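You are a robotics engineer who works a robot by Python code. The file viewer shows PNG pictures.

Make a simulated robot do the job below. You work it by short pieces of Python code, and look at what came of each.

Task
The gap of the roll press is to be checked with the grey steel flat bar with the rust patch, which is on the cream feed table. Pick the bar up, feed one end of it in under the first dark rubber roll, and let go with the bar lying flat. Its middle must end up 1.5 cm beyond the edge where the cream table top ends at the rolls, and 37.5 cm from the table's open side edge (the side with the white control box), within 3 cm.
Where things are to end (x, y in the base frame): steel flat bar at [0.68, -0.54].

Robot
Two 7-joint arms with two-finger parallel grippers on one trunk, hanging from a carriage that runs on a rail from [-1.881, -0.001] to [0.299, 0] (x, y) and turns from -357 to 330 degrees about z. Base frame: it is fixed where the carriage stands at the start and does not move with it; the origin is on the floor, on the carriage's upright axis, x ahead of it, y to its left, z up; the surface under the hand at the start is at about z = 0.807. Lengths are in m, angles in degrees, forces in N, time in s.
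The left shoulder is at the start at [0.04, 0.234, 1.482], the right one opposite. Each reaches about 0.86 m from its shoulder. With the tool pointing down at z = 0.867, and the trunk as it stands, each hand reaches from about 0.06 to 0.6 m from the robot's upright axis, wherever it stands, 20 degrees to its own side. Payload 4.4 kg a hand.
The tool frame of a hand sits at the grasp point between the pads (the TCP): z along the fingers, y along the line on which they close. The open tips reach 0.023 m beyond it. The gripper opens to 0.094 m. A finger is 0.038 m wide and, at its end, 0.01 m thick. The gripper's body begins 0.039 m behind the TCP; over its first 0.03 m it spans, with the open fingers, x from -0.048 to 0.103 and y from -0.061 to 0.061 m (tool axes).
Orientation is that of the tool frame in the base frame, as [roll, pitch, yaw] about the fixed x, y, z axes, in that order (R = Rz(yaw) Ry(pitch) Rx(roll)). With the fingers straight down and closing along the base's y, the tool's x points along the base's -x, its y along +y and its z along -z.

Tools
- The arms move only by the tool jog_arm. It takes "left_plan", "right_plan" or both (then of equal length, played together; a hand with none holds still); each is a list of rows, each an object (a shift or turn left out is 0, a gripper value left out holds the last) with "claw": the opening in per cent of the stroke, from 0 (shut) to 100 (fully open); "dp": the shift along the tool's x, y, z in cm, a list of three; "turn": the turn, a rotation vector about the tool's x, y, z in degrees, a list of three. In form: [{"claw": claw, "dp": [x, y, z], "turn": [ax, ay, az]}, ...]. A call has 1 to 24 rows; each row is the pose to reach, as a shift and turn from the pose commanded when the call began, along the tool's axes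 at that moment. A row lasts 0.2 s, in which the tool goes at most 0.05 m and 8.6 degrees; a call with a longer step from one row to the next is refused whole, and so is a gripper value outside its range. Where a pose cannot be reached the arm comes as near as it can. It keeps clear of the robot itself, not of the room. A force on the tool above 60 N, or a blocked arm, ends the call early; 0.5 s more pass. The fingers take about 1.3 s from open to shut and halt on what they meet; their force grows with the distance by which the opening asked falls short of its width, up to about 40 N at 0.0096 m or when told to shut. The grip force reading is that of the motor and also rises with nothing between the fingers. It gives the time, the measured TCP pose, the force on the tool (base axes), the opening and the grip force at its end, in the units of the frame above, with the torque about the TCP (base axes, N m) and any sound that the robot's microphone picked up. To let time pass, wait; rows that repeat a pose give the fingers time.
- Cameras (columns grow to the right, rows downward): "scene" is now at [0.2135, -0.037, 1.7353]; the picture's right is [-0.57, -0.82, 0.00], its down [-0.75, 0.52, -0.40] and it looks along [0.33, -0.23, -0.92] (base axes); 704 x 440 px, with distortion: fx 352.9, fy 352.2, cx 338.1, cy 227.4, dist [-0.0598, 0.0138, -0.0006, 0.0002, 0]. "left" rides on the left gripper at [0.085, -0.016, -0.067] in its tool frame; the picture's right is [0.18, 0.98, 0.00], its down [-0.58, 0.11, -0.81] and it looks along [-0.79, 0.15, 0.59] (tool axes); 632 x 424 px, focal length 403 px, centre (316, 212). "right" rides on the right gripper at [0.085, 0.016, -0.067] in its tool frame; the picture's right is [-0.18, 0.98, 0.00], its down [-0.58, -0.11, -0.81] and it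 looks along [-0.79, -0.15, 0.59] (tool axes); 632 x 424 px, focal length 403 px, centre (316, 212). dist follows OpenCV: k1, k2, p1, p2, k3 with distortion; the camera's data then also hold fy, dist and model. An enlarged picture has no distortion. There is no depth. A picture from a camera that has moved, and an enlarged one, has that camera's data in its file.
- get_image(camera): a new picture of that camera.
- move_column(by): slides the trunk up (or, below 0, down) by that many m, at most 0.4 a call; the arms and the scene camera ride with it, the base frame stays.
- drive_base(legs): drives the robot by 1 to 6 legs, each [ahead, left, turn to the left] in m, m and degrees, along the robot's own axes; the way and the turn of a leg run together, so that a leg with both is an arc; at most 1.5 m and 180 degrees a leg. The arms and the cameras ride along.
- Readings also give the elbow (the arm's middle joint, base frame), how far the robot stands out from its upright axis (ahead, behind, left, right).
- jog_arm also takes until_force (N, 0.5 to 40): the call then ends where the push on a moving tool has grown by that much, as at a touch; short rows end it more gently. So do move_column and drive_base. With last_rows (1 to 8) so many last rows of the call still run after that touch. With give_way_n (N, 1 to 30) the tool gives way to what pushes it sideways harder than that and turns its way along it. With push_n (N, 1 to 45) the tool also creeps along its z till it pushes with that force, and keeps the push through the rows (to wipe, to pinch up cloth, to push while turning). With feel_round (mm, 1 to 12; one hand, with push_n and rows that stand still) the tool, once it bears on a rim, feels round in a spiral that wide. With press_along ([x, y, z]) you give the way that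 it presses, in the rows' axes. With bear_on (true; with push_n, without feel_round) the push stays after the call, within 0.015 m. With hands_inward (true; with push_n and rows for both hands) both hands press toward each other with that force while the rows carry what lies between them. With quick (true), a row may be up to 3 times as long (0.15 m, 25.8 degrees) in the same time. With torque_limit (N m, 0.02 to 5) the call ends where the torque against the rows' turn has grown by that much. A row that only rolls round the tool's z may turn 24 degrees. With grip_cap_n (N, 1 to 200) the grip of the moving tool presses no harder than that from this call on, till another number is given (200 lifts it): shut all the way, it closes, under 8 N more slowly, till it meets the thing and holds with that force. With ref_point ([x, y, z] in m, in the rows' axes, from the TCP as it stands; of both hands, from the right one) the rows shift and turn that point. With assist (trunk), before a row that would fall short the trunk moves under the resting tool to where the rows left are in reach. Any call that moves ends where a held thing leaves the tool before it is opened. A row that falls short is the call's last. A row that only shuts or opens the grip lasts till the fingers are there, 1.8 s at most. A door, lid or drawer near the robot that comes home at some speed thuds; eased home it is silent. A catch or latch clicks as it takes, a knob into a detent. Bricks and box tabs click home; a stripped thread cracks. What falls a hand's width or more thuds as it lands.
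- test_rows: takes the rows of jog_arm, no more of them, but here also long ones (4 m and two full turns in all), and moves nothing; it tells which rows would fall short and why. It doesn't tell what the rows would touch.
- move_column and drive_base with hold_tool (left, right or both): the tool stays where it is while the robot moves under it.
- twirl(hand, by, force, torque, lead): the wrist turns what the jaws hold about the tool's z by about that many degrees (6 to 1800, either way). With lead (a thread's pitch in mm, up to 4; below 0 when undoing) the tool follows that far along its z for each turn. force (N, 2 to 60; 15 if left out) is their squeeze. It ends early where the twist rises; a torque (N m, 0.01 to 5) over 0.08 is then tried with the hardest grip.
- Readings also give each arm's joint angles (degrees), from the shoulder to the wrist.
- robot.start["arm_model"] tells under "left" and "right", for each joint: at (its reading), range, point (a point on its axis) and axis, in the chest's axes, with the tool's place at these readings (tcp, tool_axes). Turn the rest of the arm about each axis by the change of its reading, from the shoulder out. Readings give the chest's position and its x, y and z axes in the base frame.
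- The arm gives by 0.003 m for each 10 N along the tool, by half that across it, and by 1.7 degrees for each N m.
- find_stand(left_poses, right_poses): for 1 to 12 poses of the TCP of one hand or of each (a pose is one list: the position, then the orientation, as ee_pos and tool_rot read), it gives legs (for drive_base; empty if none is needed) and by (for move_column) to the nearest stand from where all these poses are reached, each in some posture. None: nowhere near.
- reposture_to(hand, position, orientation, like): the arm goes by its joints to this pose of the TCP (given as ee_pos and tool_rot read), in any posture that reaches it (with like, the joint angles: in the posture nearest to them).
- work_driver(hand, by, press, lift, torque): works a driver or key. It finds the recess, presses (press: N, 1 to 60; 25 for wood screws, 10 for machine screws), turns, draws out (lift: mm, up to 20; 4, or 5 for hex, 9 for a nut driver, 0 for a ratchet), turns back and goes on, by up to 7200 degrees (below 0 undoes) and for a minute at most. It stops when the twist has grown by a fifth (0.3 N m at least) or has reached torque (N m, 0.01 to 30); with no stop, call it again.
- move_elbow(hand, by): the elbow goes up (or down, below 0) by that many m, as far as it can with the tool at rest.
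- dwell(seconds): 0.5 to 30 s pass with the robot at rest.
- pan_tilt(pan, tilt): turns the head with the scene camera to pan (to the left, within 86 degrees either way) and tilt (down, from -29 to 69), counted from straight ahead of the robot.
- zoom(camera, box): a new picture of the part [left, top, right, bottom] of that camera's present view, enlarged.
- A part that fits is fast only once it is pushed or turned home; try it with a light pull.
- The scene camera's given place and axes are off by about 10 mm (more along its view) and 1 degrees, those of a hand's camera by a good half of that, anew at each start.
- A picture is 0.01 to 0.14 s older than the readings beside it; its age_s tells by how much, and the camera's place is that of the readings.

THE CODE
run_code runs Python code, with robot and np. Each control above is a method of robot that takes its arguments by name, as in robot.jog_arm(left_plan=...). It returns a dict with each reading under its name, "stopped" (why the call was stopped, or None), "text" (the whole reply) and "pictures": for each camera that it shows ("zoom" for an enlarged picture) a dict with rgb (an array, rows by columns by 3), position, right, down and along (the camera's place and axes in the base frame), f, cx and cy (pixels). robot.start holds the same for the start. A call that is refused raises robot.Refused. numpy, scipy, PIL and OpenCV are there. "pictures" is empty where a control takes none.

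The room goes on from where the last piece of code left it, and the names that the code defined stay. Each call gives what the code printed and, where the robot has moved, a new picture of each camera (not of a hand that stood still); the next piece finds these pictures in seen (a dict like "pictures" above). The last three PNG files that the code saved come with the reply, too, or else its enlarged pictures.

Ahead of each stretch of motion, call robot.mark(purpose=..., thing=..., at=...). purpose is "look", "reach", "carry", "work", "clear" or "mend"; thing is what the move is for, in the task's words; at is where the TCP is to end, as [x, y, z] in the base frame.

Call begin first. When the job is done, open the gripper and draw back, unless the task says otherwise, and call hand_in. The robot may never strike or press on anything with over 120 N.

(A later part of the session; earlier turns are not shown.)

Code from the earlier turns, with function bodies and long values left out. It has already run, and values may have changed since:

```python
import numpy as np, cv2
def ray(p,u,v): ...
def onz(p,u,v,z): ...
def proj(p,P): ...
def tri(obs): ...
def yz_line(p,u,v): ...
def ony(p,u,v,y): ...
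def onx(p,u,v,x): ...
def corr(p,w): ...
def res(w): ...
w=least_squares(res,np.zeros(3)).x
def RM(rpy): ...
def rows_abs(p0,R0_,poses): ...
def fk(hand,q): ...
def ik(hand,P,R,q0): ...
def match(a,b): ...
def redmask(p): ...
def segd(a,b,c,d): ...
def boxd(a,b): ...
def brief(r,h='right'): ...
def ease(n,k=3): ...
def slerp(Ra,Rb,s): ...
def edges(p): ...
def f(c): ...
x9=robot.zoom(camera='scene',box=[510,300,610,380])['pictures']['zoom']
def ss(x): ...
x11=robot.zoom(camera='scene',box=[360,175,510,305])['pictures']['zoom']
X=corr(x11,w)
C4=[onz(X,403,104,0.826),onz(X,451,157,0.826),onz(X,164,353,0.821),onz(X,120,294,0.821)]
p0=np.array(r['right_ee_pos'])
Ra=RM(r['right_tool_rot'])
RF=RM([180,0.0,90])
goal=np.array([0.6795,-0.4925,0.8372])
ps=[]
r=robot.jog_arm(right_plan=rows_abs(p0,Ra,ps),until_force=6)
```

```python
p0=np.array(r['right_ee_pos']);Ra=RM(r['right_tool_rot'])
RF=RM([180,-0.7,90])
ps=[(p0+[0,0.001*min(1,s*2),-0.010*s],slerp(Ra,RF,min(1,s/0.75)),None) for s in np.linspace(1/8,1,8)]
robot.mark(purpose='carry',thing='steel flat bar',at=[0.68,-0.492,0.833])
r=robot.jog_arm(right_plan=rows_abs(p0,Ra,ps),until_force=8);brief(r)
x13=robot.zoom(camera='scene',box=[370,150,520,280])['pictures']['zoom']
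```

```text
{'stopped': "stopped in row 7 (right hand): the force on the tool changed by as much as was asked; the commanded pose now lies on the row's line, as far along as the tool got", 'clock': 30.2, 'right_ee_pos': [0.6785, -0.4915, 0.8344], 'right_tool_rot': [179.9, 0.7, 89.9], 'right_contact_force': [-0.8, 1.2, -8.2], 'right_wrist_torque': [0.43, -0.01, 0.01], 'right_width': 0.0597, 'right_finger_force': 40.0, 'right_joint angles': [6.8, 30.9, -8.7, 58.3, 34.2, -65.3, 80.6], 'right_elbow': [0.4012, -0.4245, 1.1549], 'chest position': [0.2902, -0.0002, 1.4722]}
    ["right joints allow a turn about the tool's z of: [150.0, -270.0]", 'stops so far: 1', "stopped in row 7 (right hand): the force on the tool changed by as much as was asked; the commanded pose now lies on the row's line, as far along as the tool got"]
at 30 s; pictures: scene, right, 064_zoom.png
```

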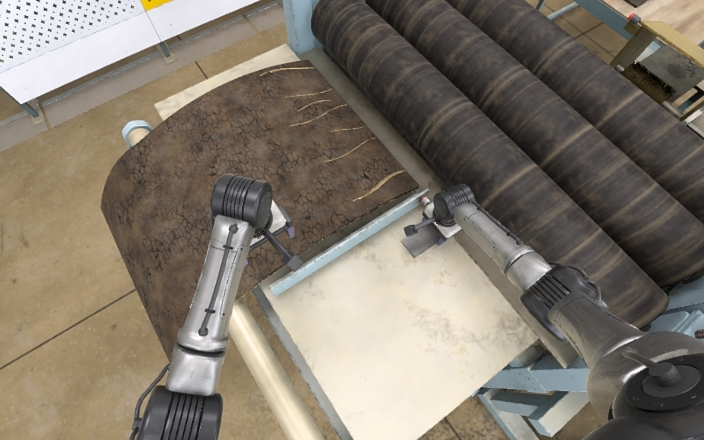

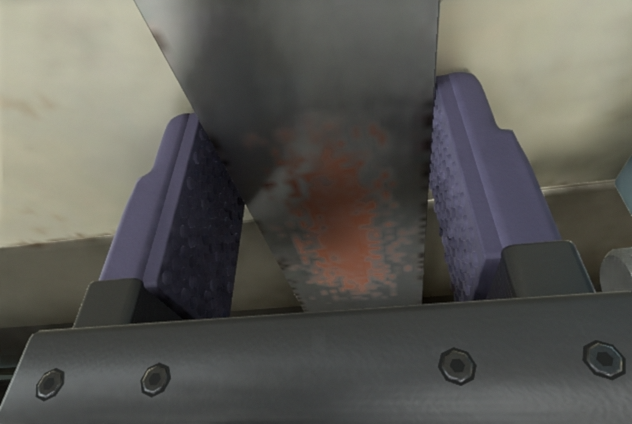

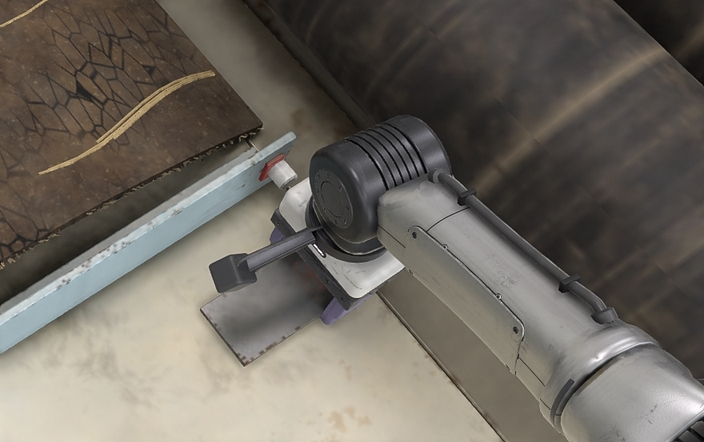

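```python
p0=np.array(r['right_ee_pos']);Ra=RM(r['right_tool_rot'])
RF=RM([180,-0.6,90])
ps=[(p0+np.array([0.0005,0,-0.0032])*s,slerp(Ra,RF,s),None) for s in (0.35,0.7,1.0)]
robot.mark(purpose='carry',thing='steel flat bar',at=[0.68,-0.492,0.833])
r=robot.jog_arm(right_plan=rows_abs(p0,Ra,ps));brief(r)
```

```text
{'stopped': None, 'clock': 31.0, 'right_ee_pos': [0.6815, -0.4913, 0.8337], 'right_tool_rot': [-180.0, 0.6, 89.8], 'right_contact_force': [-1.3, 0.6, -0.7], 'right_wrist_torque': [-0.43, -0.14, -0.24], 'right_width': 0.0598, 'right_finger_force': 40.1, 'right_joint angles': [7.2, 30.8, -8.7, 57.6, 34.3, -65.2, 80.2], 'right_elbow': [0.4048, -0.4231, 1.1563], 'chest position': [0.2901, -0.0003, 1.4724]}
    ["right joints allow a turn about the tool's z of: [150.0, -270.0]", 'stops so far: 1']
at 31 s; pictures: scene
```

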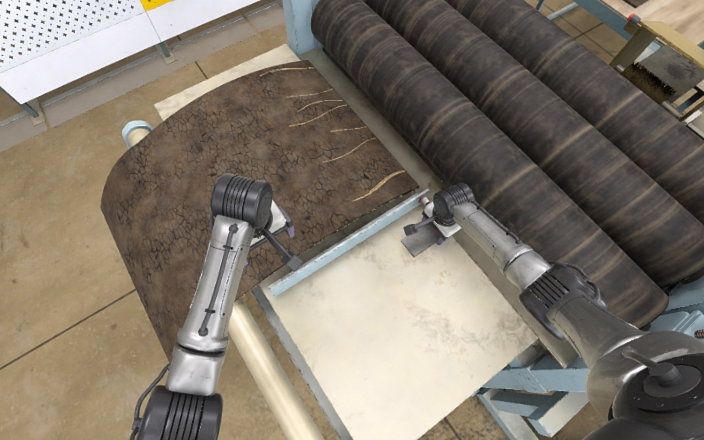

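```python
robot.mark(purpose='clear',thing='steel flat bar',at=[0.62,-0.30,0.96])
r=robot.jog_arm(right_plan=[{'claw':77}]);brief(r)
if not r['stopped'] and r['right_width']>0.068:
    p0=np.array(r['right_ee_pos']);Ra=RM(r['right_tool_rot'])
    p1=p0+[0,0.005,0.10];p2=np.array([0.62,-0.30,0.96])
    ps=[]
    for s in ease(10,3):
        P=(1-s)**2*p0+2*s*(1-s)*p1+s*s*p2
        ps.append((P,Ra,77+23*ss((s-0.45)/0.5)))
    r=robot.jog_arm(right_plan=rows_abs(p0,Ra,ps));brief(r)
x14=robot.zoom(camera='scene',box=[370,150,520,280])['pictures']['zoom']
```

```text
{'stopped': None, 'clock': 33.2, 'right_ee_pos': [0.68, -0.4907, 0.8341], 'right_tool_rot': [179.8, -0.7, 90.0], 'right_contact_force': [-0.5, -0.4, 0.1], 'right_wrist_torque': [0.04, -0.01, -0.01], 'right_width': 0.0728, 'right_finger_force': 0.1, 'right_joint angles': [7.2, 30.8, -8.3, 57.4, 35.8, -65.4, 78.8], 'right_elbow': [0.4027, -0.4207, 1.1541], 'chest position': [0.2903, -0.0005, 1.4723]}
    ["right joints allow a turn about the tool's z of: [150.0, -270.0]", 'stops so far: 1']
{'stopped': None, 'clock': 35.6, 'right_ee_pos': [0.6208, -0.3004, 0.9573], 'right_tool_rot': [179.9, -0.6, 89.9], 'right_contact_force': [0.2, 0.3, 0.3], 'right_wrist_torque': [0.01, 0.02, -0.02], 'right_width': 0.0936, 'right_finger_force': 0.1, 'right_joint angles': [-9.3, 26.5, -12.2, 108.5, 23.8, -92.1, 108.9], 'right_elbow': [0.3062, -0.3955, 1.1375], 'chest position': [0.2904, -0.0005, 1.4723]}
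    ["right joints allow a turn about the tool's z of: [100.0, -330.0]", 'stops so far: 1']
at 36 s; pictures: scene, right, 070_zoom.png
```

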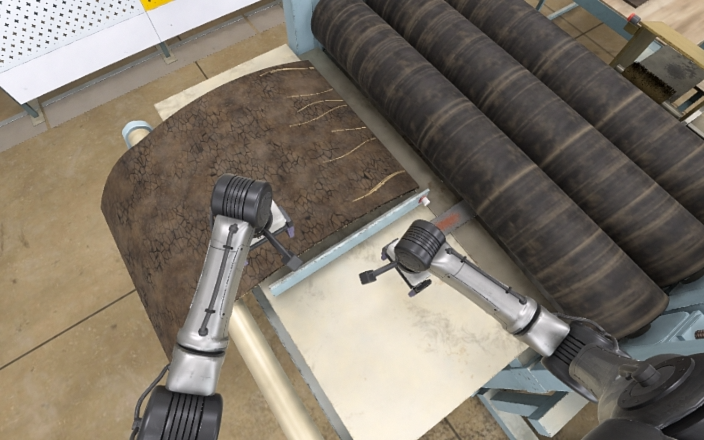

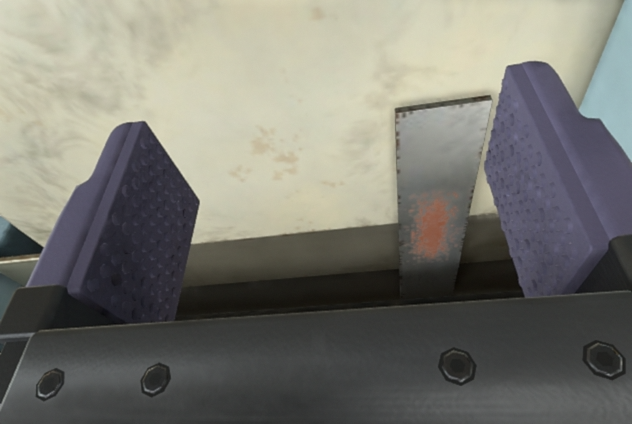

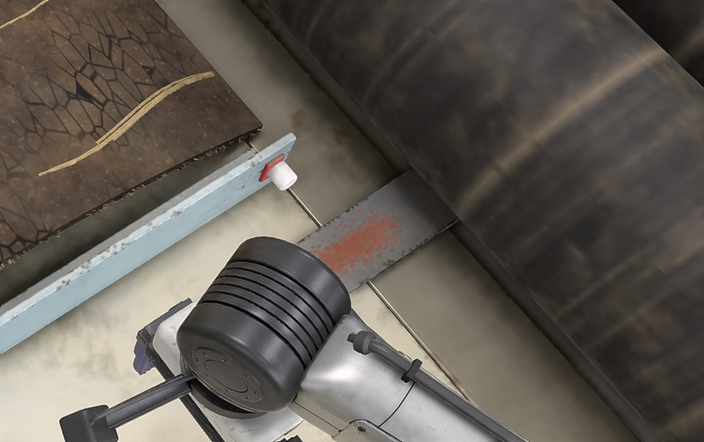

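```python
p=seen['right']
r=robot.dwell(seconds=1.0)
g=robot.get_image(camera='right')['pictures']['right']
print('changed px',(np.abs(g['rgb'].astype(int)-p['rgb']).max(2)>40).sum())
zz=0.814
a,b=onz(p,395,114,zz+0.006),onz(p,492,101,zz+0.006)
e1,e2=onz(p,397,223,zz),onz(p,470,215,zz);cor=onz(p,33,256,zz)
print(a,b,np.linalg.norm(a-b),e1,e2)
mid=(a+b)/2+[0,-0.15,0];print('middle',mid,'beyond edge',(e1[1]+e2[1])/2-mid[1])
X=corr(x14,w);s1,s2=onz(X,409,171,0.816),onz(X,456,221,0.816);s3,s4=onz(X,300,242,0.816),onz(X,352,290,0.816)
print(s1,s2,s3,s4,'from side',(s1[0]+s2[0]+s3[0]+s4[0])/4-0.3024)
zf=robot.zoom(camera='right',box=[300,80,600,310])
```

```text
changed px 16
[ 0.6556 -0.3921  0.82  ] [ 0.7149 -0.393   0.82  ] 0.05932347579350134 [ 0.6541 -0.5233  0.814 ] [ 0.7176 -0.5229  0.814 ]
middle [ 0.6853 -0.5426  0.82  ] beyond edge 0.01947837872209557
[ 0.7103 -0.6204  0.816 ] [ 0.651  -0.6208  0.816 ] [ 0.7107 -0.4962  0.816 ] [ 0.6521 -0.5036  0.816 ] from side 0.37864482022216295
at 37 s; pictures: scene, 074_zoom.png
```

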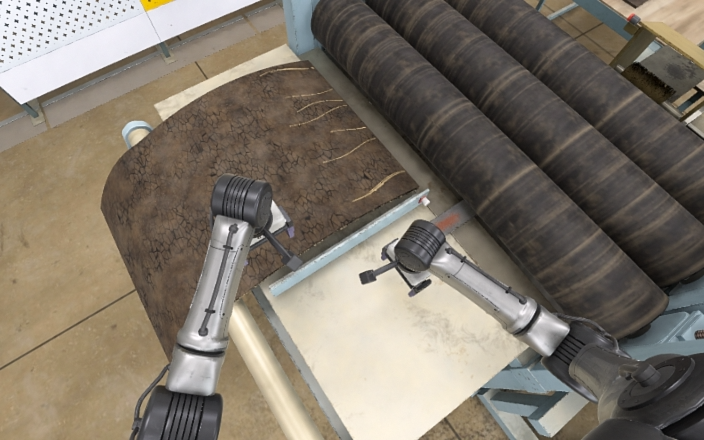

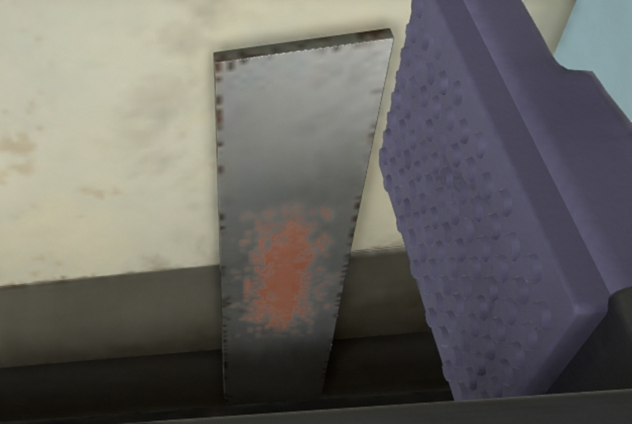

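Request:
hand_in()

```text
Handed in.
```

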